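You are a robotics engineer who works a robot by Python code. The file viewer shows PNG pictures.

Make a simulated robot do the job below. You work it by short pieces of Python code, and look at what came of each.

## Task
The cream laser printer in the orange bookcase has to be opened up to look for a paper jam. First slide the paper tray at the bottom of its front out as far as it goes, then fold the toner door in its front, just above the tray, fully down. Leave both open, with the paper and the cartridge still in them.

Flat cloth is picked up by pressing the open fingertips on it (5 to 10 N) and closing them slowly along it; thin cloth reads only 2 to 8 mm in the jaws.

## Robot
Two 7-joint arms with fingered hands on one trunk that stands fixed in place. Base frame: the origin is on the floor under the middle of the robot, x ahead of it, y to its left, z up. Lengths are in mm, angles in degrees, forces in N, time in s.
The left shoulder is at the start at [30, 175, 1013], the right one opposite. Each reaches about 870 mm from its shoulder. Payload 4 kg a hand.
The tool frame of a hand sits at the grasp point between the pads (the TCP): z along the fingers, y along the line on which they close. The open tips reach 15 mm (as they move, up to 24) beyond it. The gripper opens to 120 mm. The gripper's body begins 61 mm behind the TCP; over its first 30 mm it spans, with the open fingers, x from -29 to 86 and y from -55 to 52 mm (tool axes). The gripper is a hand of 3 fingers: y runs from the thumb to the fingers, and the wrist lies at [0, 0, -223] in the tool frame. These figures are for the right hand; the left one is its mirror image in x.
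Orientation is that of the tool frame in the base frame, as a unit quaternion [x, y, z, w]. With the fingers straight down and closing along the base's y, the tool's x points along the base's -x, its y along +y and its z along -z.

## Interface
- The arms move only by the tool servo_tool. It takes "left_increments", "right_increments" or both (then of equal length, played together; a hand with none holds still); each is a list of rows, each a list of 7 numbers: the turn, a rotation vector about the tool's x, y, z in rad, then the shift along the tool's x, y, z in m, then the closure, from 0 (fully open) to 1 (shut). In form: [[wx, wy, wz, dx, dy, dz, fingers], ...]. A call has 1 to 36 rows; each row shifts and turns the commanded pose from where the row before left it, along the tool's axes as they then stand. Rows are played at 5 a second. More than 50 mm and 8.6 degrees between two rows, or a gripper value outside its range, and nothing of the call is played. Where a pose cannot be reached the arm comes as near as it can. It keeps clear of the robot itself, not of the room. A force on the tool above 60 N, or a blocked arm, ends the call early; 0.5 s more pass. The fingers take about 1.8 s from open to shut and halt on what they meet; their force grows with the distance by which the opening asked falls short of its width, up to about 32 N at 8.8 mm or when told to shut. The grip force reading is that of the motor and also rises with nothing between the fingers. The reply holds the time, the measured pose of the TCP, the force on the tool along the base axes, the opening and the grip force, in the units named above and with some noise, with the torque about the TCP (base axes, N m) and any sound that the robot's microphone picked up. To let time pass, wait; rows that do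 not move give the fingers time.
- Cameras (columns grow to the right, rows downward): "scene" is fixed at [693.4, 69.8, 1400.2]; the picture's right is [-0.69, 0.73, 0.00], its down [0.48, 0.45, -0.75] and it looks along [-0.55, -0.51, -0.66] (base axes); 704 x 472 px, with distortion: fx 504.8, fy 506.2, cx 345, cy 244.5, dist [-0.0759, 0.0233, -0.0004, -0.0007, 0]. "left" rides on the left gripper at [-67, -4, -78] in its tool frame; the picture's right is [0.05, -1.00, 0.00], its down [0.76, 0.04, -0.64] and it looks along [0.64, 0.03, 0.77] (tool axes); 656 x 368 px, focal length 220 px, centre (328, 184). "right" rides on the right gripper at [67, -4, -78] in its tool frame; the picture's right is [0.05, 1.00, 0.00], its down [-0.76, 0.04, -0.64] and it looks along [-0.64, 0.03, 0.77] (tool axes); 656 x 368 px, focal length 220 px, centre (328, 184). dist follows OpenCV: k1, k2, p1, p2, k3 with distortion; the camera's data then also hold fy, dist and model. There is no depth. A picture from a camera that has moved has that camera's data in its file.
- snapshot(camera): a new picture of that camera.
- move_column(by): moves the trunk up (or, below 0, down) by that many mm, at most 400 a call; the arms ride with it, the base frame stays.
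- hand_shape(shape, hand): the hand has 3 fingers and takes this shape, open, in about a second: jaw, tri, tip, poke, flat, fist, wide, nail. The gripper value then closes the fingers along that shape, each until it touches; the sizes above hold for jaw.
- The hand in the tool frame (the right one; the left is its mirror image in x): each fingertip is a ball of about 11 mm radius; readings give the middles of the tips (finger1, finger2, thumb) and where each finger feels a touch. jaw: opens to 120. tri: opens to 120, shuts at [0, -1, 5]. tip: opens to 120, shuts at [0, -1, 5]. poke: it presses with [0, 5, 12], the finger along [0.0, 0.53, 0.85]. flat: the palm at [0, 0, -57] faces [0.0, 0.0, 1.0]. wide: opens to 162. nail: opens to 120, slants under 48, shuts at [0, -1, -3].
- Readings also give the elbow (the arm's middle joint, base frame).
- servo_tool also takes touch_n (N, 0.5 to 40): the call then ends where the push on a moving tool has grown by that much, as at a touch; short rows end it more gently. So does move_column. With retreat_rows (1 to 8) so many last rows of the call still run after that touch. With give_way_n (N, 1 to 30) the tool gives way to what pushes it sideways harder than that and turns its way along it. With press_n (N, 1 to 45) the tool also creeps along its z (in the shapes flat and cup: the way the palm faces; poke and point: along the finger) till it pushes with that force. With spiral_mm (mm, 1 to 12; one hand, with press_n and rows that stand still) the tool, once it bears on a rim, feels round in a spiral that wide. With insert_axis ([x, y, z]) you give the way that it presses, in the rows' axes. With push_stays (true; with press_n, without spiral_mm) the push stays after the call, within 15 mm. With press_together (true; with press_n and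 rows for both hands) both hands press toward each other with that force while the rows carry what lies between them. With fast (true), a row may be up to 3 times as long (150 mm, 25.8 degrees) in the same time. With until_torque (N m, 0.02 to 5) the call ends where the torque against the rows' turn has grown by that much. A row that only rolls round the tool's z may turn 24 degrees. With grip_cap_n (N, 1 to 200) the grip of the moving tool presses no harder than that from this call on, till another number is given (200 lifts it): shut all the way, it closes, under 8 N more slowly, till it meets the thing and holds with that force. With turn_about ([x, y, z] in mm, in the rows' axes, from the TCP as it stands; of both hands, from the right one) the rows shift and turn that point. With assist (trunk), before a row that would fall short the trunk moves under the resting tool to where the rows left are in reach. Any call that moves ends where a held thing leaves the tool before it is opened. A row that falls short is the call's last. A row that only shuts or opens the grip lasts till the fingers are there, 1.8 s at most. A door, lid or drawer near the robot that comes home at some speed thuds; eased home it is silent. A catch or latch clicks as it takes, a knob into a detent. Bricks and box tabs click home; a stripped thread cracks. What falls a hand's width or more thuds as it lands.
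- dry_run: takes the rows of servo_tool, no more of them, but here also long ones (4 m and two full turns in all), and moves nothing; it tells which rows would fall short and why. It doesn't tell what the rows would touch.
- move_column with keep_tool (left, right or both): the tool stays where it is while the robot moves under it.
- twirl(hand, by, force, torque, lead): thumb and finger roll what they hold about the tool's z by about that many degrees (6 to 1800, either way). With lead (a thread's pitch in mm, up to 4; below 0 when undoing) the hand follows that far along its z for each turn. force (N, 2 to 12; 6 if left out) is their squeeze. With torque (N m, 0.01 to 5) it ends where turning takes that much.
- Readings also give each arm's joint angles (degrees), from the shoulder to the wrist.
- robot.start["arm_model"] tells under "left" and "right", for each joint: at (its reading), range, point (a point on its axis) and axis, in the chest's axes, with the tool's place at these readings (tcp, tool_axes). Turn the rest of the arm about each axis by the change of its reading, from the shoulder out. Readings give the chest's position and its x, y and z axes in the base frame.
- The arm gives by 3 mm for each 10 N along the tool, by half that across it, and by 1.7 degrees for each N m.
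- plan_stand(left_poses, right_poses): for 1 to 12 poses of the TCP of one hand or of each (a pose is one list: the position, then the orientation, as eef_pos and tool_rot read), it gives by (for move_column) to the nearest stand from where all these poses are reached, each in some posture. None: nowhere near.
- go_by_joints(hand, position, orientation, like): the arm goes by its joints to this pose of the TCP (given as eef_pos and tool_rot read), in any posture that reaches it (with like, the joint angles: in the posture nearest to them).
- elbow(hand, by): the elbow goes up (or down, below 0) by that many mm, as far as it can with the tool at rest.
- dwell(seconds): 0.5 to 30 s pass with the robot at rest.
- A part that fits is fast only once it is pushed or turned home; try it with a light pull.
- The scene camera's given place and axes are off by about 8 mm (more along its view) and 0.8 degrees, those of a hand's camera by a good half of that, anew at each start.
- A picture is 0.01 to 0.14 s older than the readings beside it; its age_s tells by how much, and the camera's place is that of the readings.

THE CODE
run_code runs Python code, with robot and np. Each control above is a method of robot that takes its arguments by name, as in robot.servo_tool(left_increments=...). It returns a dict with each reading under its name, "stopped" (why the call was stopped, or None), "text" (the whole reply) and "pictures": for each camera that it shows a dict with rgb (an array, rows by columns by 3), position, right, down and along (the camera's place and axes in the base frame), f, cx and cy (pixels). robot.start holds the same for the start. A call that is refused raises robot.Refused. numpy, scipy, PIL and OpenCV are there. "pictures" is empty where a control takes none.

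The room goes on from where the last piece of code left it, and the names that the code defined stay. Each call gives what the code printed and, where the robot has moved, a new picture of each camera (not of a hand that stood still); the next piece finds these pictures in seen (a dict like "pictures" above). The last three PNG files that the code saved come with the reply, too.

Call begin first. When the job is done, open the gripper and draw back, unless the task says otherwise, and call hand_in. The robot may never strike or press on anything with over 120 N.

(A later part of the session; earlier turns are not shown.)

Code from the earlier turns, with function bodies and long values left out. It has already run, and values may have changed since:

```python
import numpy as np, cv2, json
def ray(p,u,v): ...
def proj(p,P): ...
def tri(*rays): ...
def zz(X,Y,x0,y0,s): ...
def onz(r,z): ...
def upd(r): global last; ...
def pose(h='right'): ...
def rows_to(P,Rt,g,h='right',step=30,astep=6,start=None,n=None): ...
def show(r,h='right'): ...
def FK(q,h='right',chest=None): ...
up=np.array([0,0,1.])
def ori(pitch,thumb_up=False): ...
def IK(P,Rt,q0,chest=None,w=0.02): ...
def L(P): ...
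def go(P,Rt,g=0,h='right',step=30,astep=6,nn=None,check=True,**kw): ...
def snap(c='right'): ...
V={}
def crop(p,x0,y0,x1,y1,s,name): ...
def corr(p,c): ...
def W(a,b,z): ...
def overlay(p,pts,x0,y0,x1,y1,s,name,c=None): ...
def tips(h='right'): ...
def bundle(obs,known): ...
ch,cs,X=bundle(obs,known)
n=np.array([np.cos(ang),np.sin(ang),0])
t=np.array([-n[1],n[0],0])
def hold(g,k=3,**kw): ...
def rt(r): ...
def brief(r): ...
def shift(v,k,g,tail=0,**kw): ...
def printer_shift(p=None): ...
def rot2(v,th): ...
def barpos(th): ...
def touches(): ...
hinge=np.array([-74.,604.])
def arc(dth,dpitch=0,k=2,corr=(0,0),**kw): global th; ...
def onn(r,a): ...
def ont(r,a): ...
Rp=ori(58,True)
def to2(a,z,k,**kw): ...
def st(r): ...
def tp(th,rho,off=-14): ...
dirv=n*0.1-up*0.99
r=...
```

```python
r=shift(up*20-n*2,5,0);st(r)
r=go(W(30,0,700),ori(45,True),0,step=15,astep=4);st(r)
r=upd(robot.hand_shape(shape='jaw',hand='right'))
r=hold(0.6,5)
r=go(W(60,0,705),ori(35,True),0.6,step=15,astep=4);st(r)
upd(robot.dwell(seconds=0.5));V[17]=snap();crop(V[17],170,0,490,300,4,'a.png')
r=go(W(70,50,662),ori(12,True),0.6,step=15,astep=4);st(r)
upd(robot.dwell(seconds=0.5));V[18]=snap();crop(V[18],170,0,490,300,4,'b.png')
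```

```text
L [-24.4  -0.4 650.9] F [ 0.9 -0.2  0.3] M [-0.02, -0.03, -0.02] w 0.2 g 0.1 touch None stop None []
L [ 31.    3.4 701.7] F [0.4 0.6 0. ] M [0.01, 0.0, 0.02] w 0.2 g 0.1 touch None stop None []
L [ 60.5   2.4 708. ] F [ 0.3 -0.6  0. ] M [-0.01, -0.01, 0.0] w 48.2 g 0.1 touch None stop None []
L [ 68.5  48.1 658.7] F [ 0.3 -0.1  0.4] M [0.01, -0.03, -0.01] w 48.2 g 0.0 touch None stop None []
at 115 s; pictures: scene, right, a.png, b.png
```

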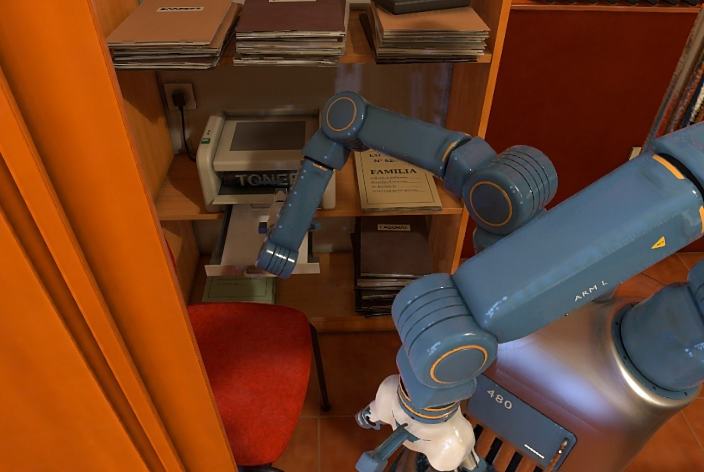

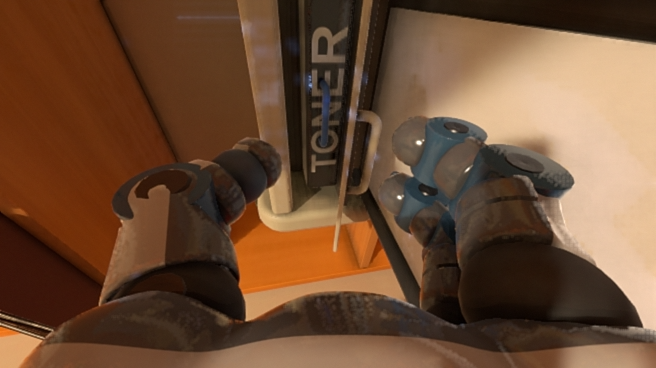

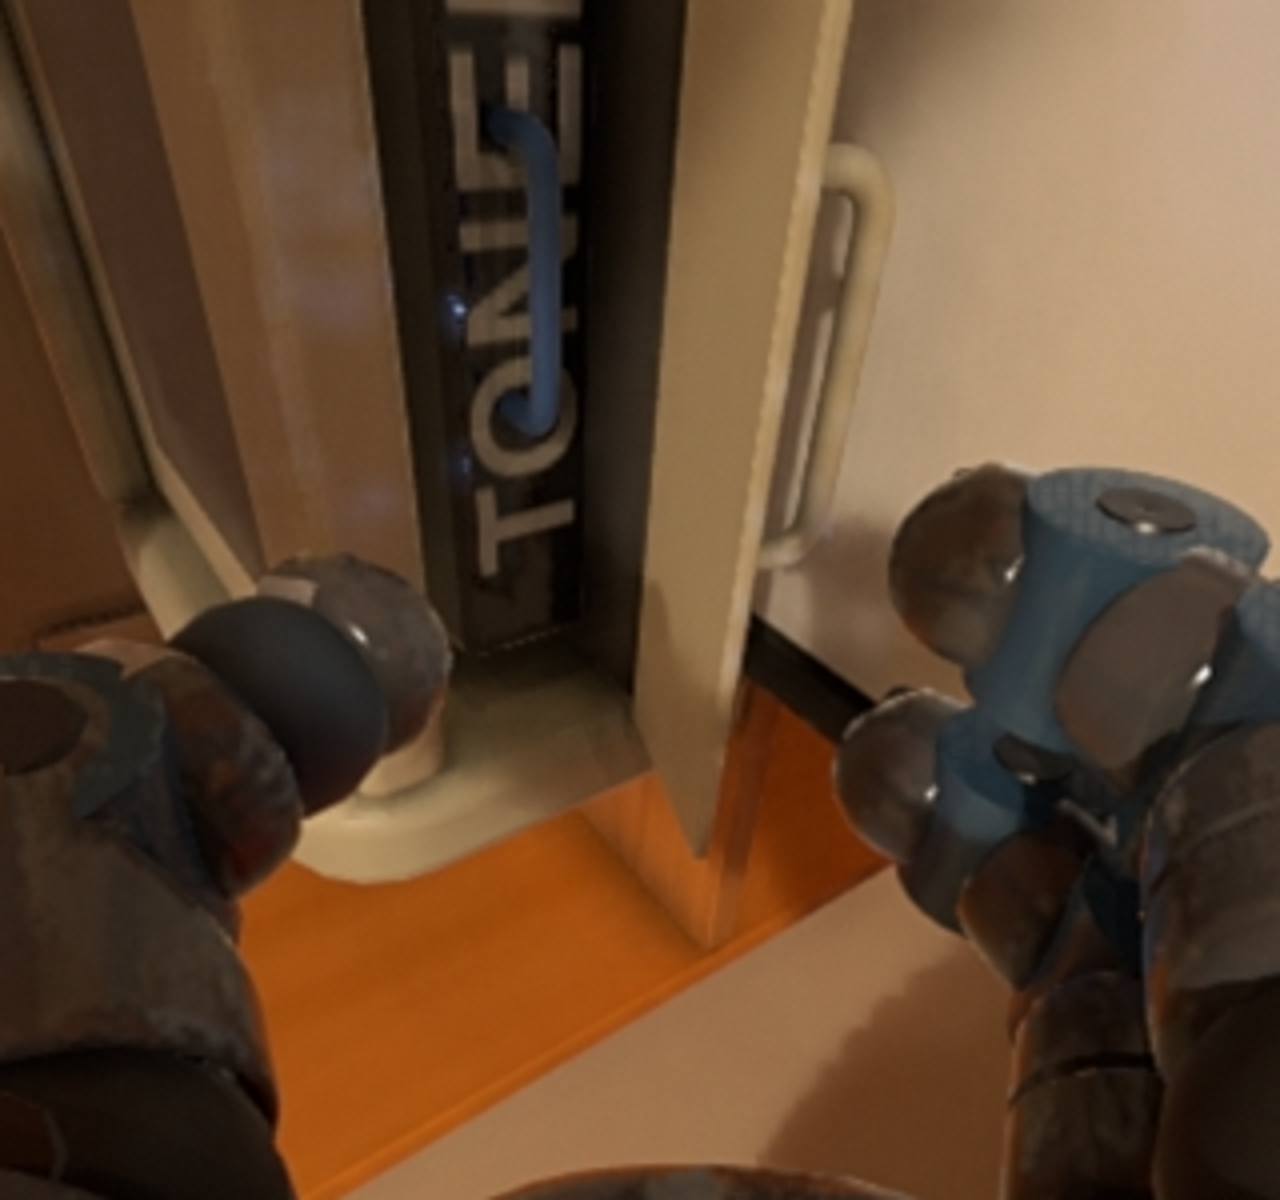

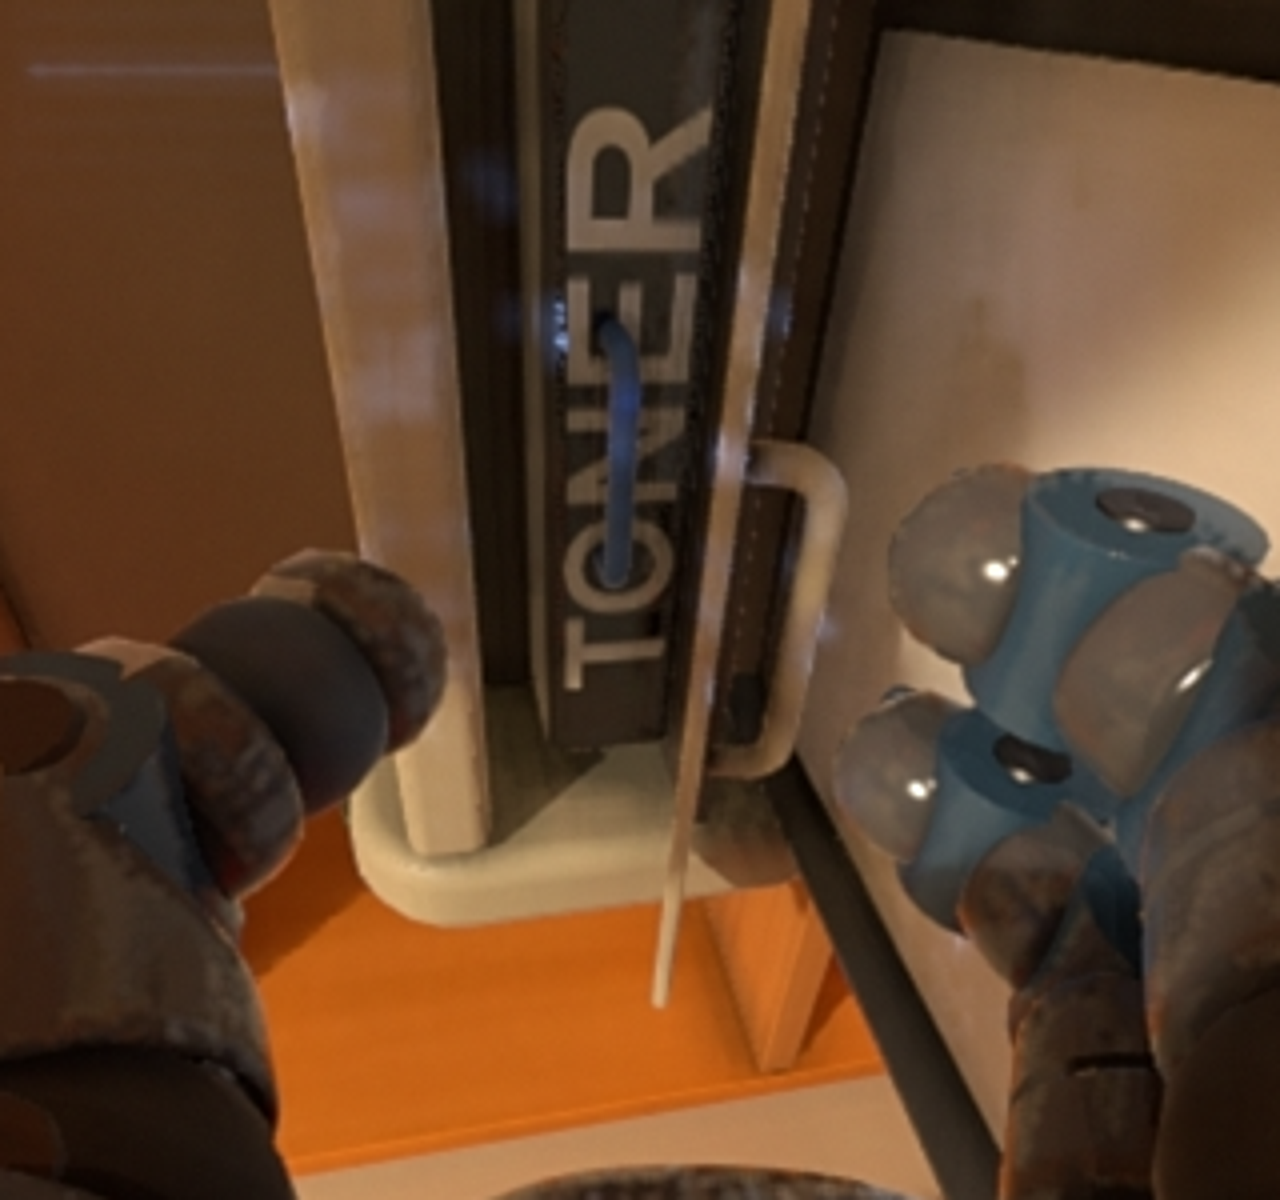

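```python
c16,c17,c18=[corr(V[i],ch) for i in (16,17,18)]
def T2(*a):
    P,e=tri(*[ray(c,*zz(*uv,170,0,4)) for c,uv in a]);return L(P),e
tl=T2((c17,(701,855)),(c18,(659,1005)));print('door tip',tl)
print('bar R',T2((c17,(868,185)),(c18,(822,480))),'bar L',T2((c17,(810,545)),(c18,(772,757))))
print('angle',np.degrees(np.arctan2(tl[0][0]+74,tl[0][2]-604)))
# paper's left edge: points from two views, at trial heights
for z in (555,560,565,570,575,580,590):
    a=L(onz(ray(c17,*zz(800,642,170,0,4)),z));b=L(onz(ray(c18,*zz(900,945,170,0,4)),z));c=L(onz(ray(c18,*zz(1100,55,170,0,4)),z));d=L(onz(ray(c16,*zz(900,1035,170,0,4)),z))
    print(z,a,b,c,d,'width',c[1]-b[1])
```

```text
door tip (array([  -6. , -137.6,  630.6]), [0.8, 0.8])
bar R (array([-11.2,  35.5, 606.7]), [0.2, 0.2]) bar L (array([ -9.9, -40. , 605.8]), [0.8, 0.8])
angle 68.61448860437162
555 [ -48.7 -110.9  555. ] [   0.6 -116.5  555. ] [-37.1 104.  555. ] [  14. -150.  555.] width 220.51010067540648
560 [ -44.5 -106.6  560. ] [   6.3 -107.7  560. ] [-29.9 104.2 560. ] [  13.9 -143.1  560. ] width 211.8772363412777
565 [ -40.3 -102.4  565. ] [ 12.  -98.8 565. ] [-22.8 104.4 565. ] [  13.8 -136.1  565. ] width 203.24437200714885
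570 [-36.1 -98.1 570. ] [ 17.7 -90.  570. ] [-15.6 104.6 570. ] [  13.8 -129.1  570. ] width 194.61150767302004
575 [-31.9 -93.9 575. ] [ 23.4 -81.2 575. ] [ -8.4 104.8 575. ] [  13.7 -122.1  575. ] width 185.97864333889123
580 [-27.7 -89.6 580. ] [ 29.1 -72.3 580. ] [ -1.3 105.  580. ] [  13.6 -115.2  580. ] width 177.34577900476245
590 [-19.4 -81.1 590. ] [ 40.4 -54.6 590. ] [ 13.1 105.5 590. ] [  13.5 -101.2  590. ] width 160.0800503365048
at 115 s; pictures: none, as the robot has not moved
```

```python
r=go(W(45,0,705),ori(45,True),0.6,step=15,astep=4);st(r)
r=upd(robot.hand_shape(shape='poke',hand='right'))
r=go(W(-18,0,665),Rp,0,step=12,astep=4);st(r)
r=to2(-19,648,4,touch_n=2);st(r)
r=shift(n*2-up*16,12,0,touch_n=2.5);st(r)
for i in range(9):
    r=shift((n*0.3-up*0.95)*1.5,1,0,tail=2);st(r);print('   tip',L(tips()[2]))
    if np.linalg.norm(r['right_mean force'])>11: break
V[19]=snap();crop(V[19],170,0,490,300,4,'a.png')
r=shift(up*22-n*5,6,0);st(r)
```

```text
L [ 45.2   1.6 706.2] F [0.1 0.5 1. ] M [0.02, 0.01, -0.02] w 48.2 g 0.1 touch None stop None []
L [-19.3  -1.7 664.6] F [-1.1  0.4  0.7] M [0.0, 0.01, -0.01] w 0.0 g 0.0 touch None stop None []
L [-18.8   0.  649.3] F [-0.3  0.6  0.4] M [0.03, -0.01, 0.03] w 0.0 g 0.1 touch None stop None []
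L [-18.4   0.1 638.8] F [ 0.3 -0.   2.2] M [0.03, 0.0, 0.01] w 0.0 g 0.0 touch [None, None, [-0.2, 7.1, 8.0]] stop stopped in row 11 (right hand): the force on the tool changed by as much as was asked; the commanded pose now lies on the row's line, as far along as the tool got ["stopped in row 11 (right hand): the force on the tool changed by as much as was asked; the commanded pose now lies on the row's line, as far along as the tool got"]
    touch L [array([-16.6,  -0.2, 628.3])]
L [-17.7   0.9 637.8] F [-0.6  0.6  3.9] M [-0.01, 0.02, -0.02] w 0.0 g 0.0 touch [None, None, [-0.1, 6.6, 8.2]] stop None []
    touch L [array([-16.5,   0.8, 627.3])]
   tip [-19.6   1.3 635.8]
L [-17.7   0.9 637.5] F [-0.6  1.1  5.9] M [-0.02, -0.02, -0.01] w 0.0 g 0.0 touch [None, None, [-0.1, 7.1, 9.0]] stop None []
    touch L [array([-16.5,   0.8, 626.1])]
   tip [-19.6   1.3 635.5]
L [-16.7   0.4 636.9] F [-1.4  0.7  8.6] M [0.03, 0.01, 0.01] w 0.0 g 0.1 touch [None, None, [1.2, 5.3, 8.7]] stop None []
    touch L [array([-16.8,   1.6, 626.7])]
   tip [-18.5   0.8 634.9]
L [-16.1   0.4 636.7] F [-1.1  1.4 11.3] M [-0.03, 0.04, 0.02] w 0.0 g 0.1 touch [None, None, [-0.4, 4.0, 8.6]] stop None []
    touch L [array([-17.3,  -0. , 627.3])]
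   tip [-19.1   0.6 636.7]
L [-21.8  -1.8 655.6] F [-0.  -0.3 -0.8] M [0.01, 0.0, 0.0] w 0.0 g 0.1 touch None stop None []
at 128 s; pictures: scene, right, a.png
```

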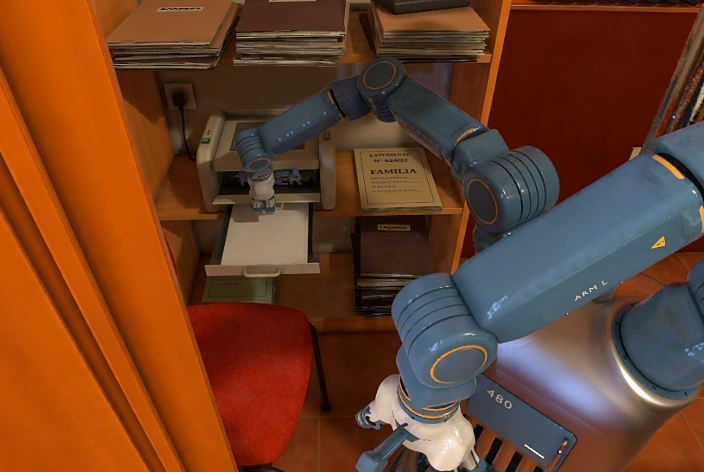

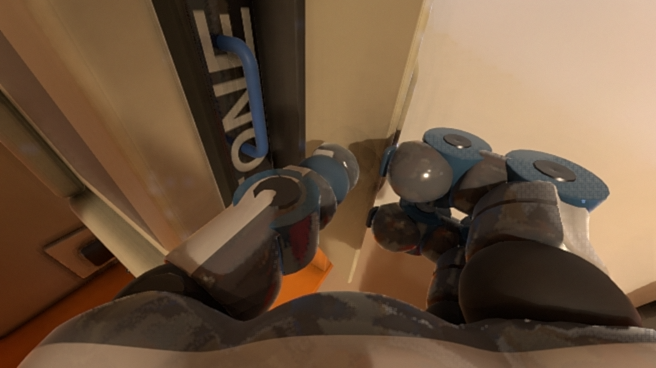

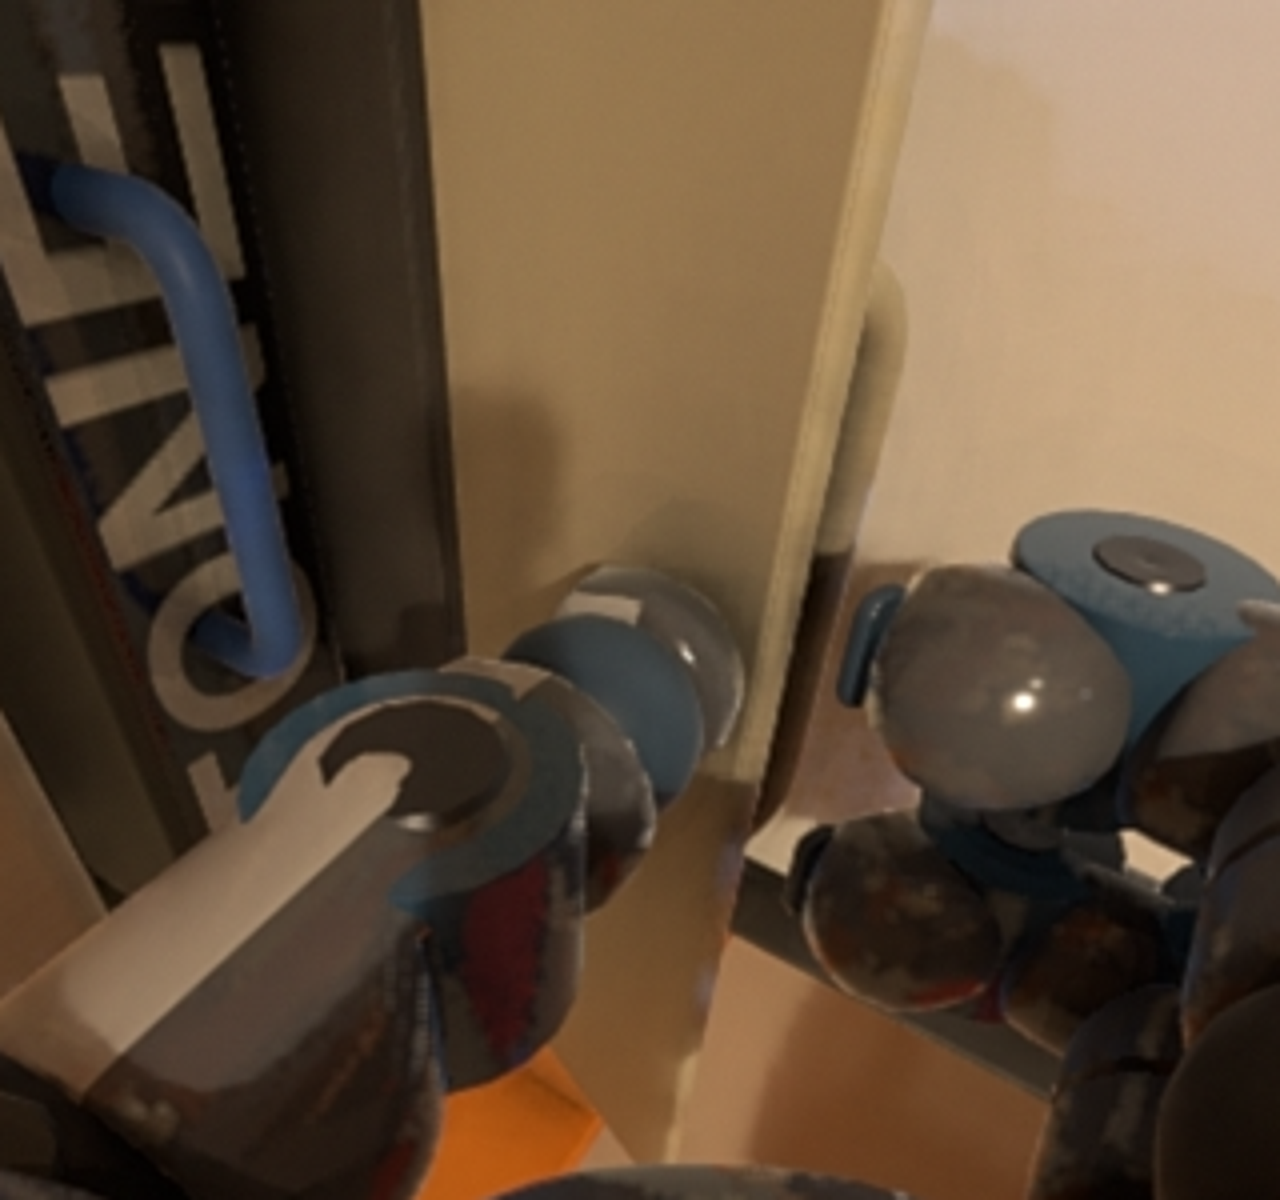

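```python
r=go(W(60,0,740),ori(50,True),0,step=20,astep=4);st(r)
r=upd(robot.hand_shape(shape='jaw',hand='right'))
r=go(W(230,30,760),ori(50,True),0,step=25,astep=4);st(r)
upd(robot.dwell(seconds=0.5));V[20]=snap()
# predicted tray handle at its stop (195.5 mm on from the start) and door tip
overlay(V[20],[X[k]+n*195.7-t*2.5 for k in ('thL','thR','tbL','tbR','trayTL')]+[W(*tl[0])],170,0,490,300,4,'a.png')
r=go(W(230,200,830),ori(60,True),0,step=25,astep=4);st(r)
upd(robot.dwell(seconds=2));p=snap('scene');print(printer_shift(p))
crop(p,160,80,400,300,5,'b.png')
```

```text
L [ 60.7   1.2 741.8] F [0.  0.3 0.8] M [-0.02, -0.01, -0.03] w 0.0 g 0.1 touch None stop None []
L [231.2  29.3 755.6] F [-0.4  0.1  0.7] M [-0.02, -0.01, -0.01] w 119.2 g 0.1 touch None stop None []
L [228.  200.5 831.6] F [-0.3 -0.6 -0.1] M [0.01, 0.0, 0.01] w 119.5 g 0.1 touch None stop None []
[None, (0.987, 0.01, 0.06)]
at 137 s; pictures: scene, right, a.png, b.png
```

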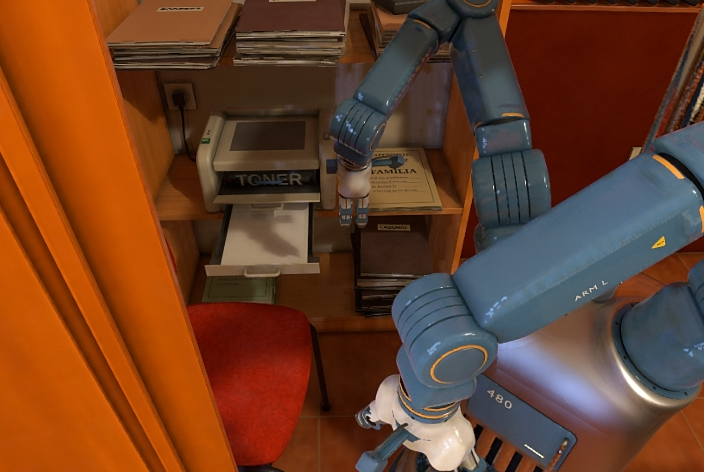

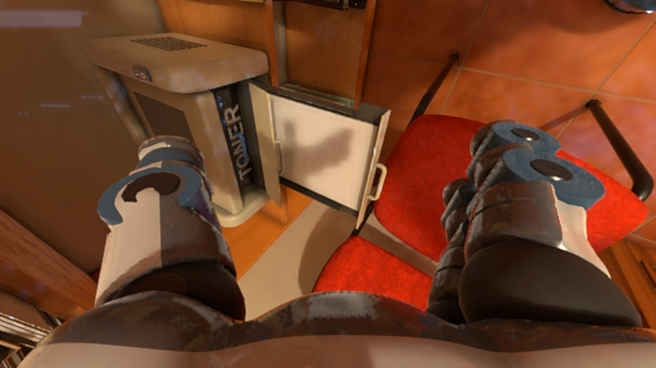

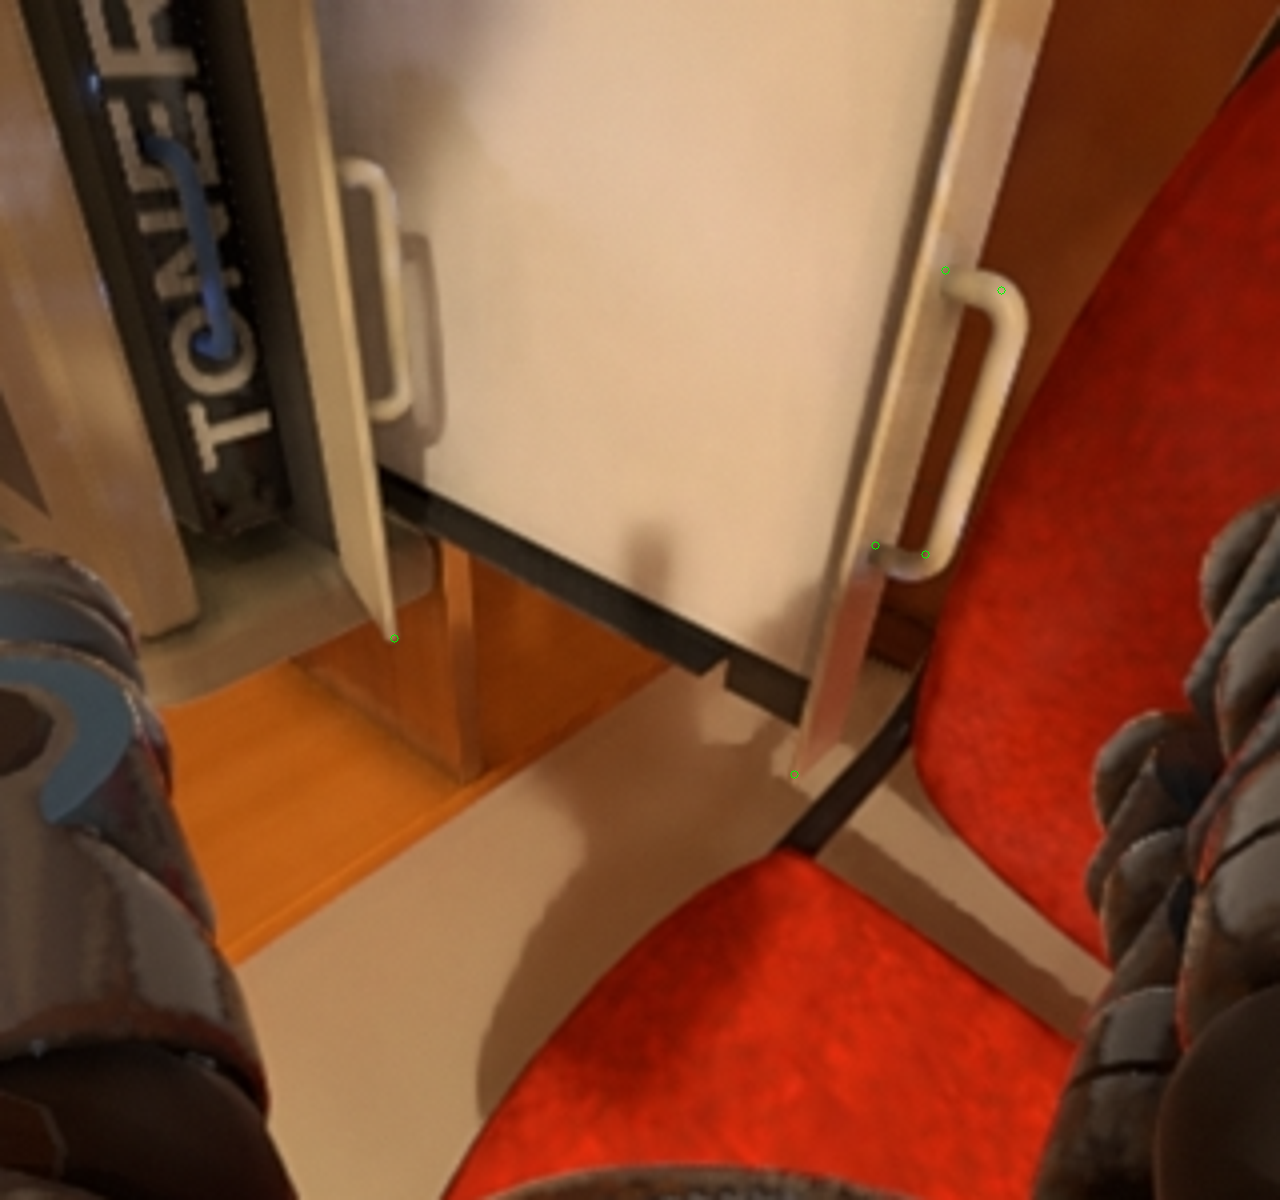

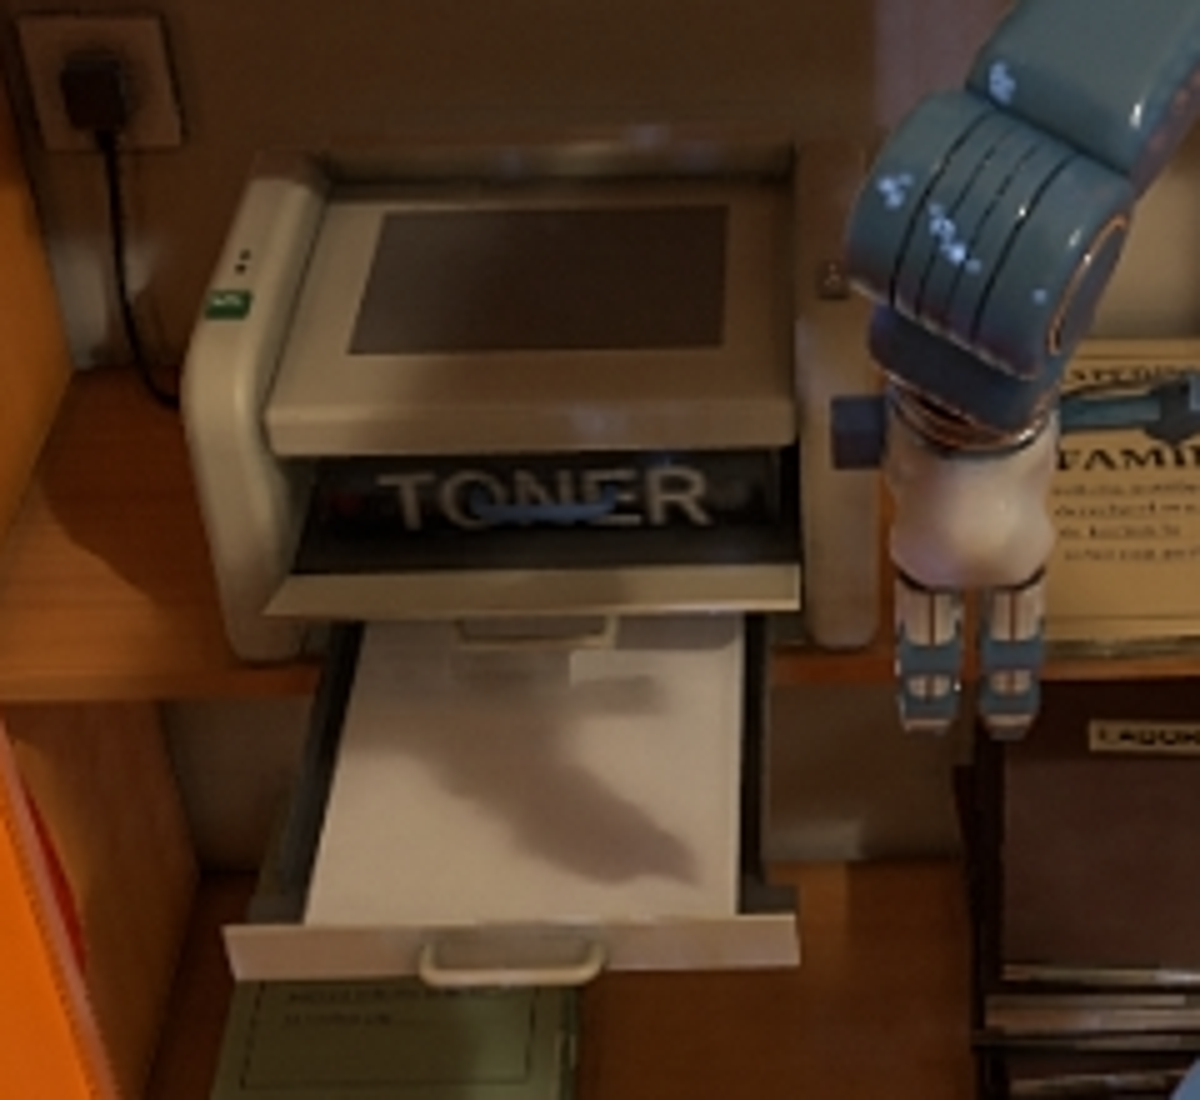

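Request:
hand_in()

```text
Handed in.
```

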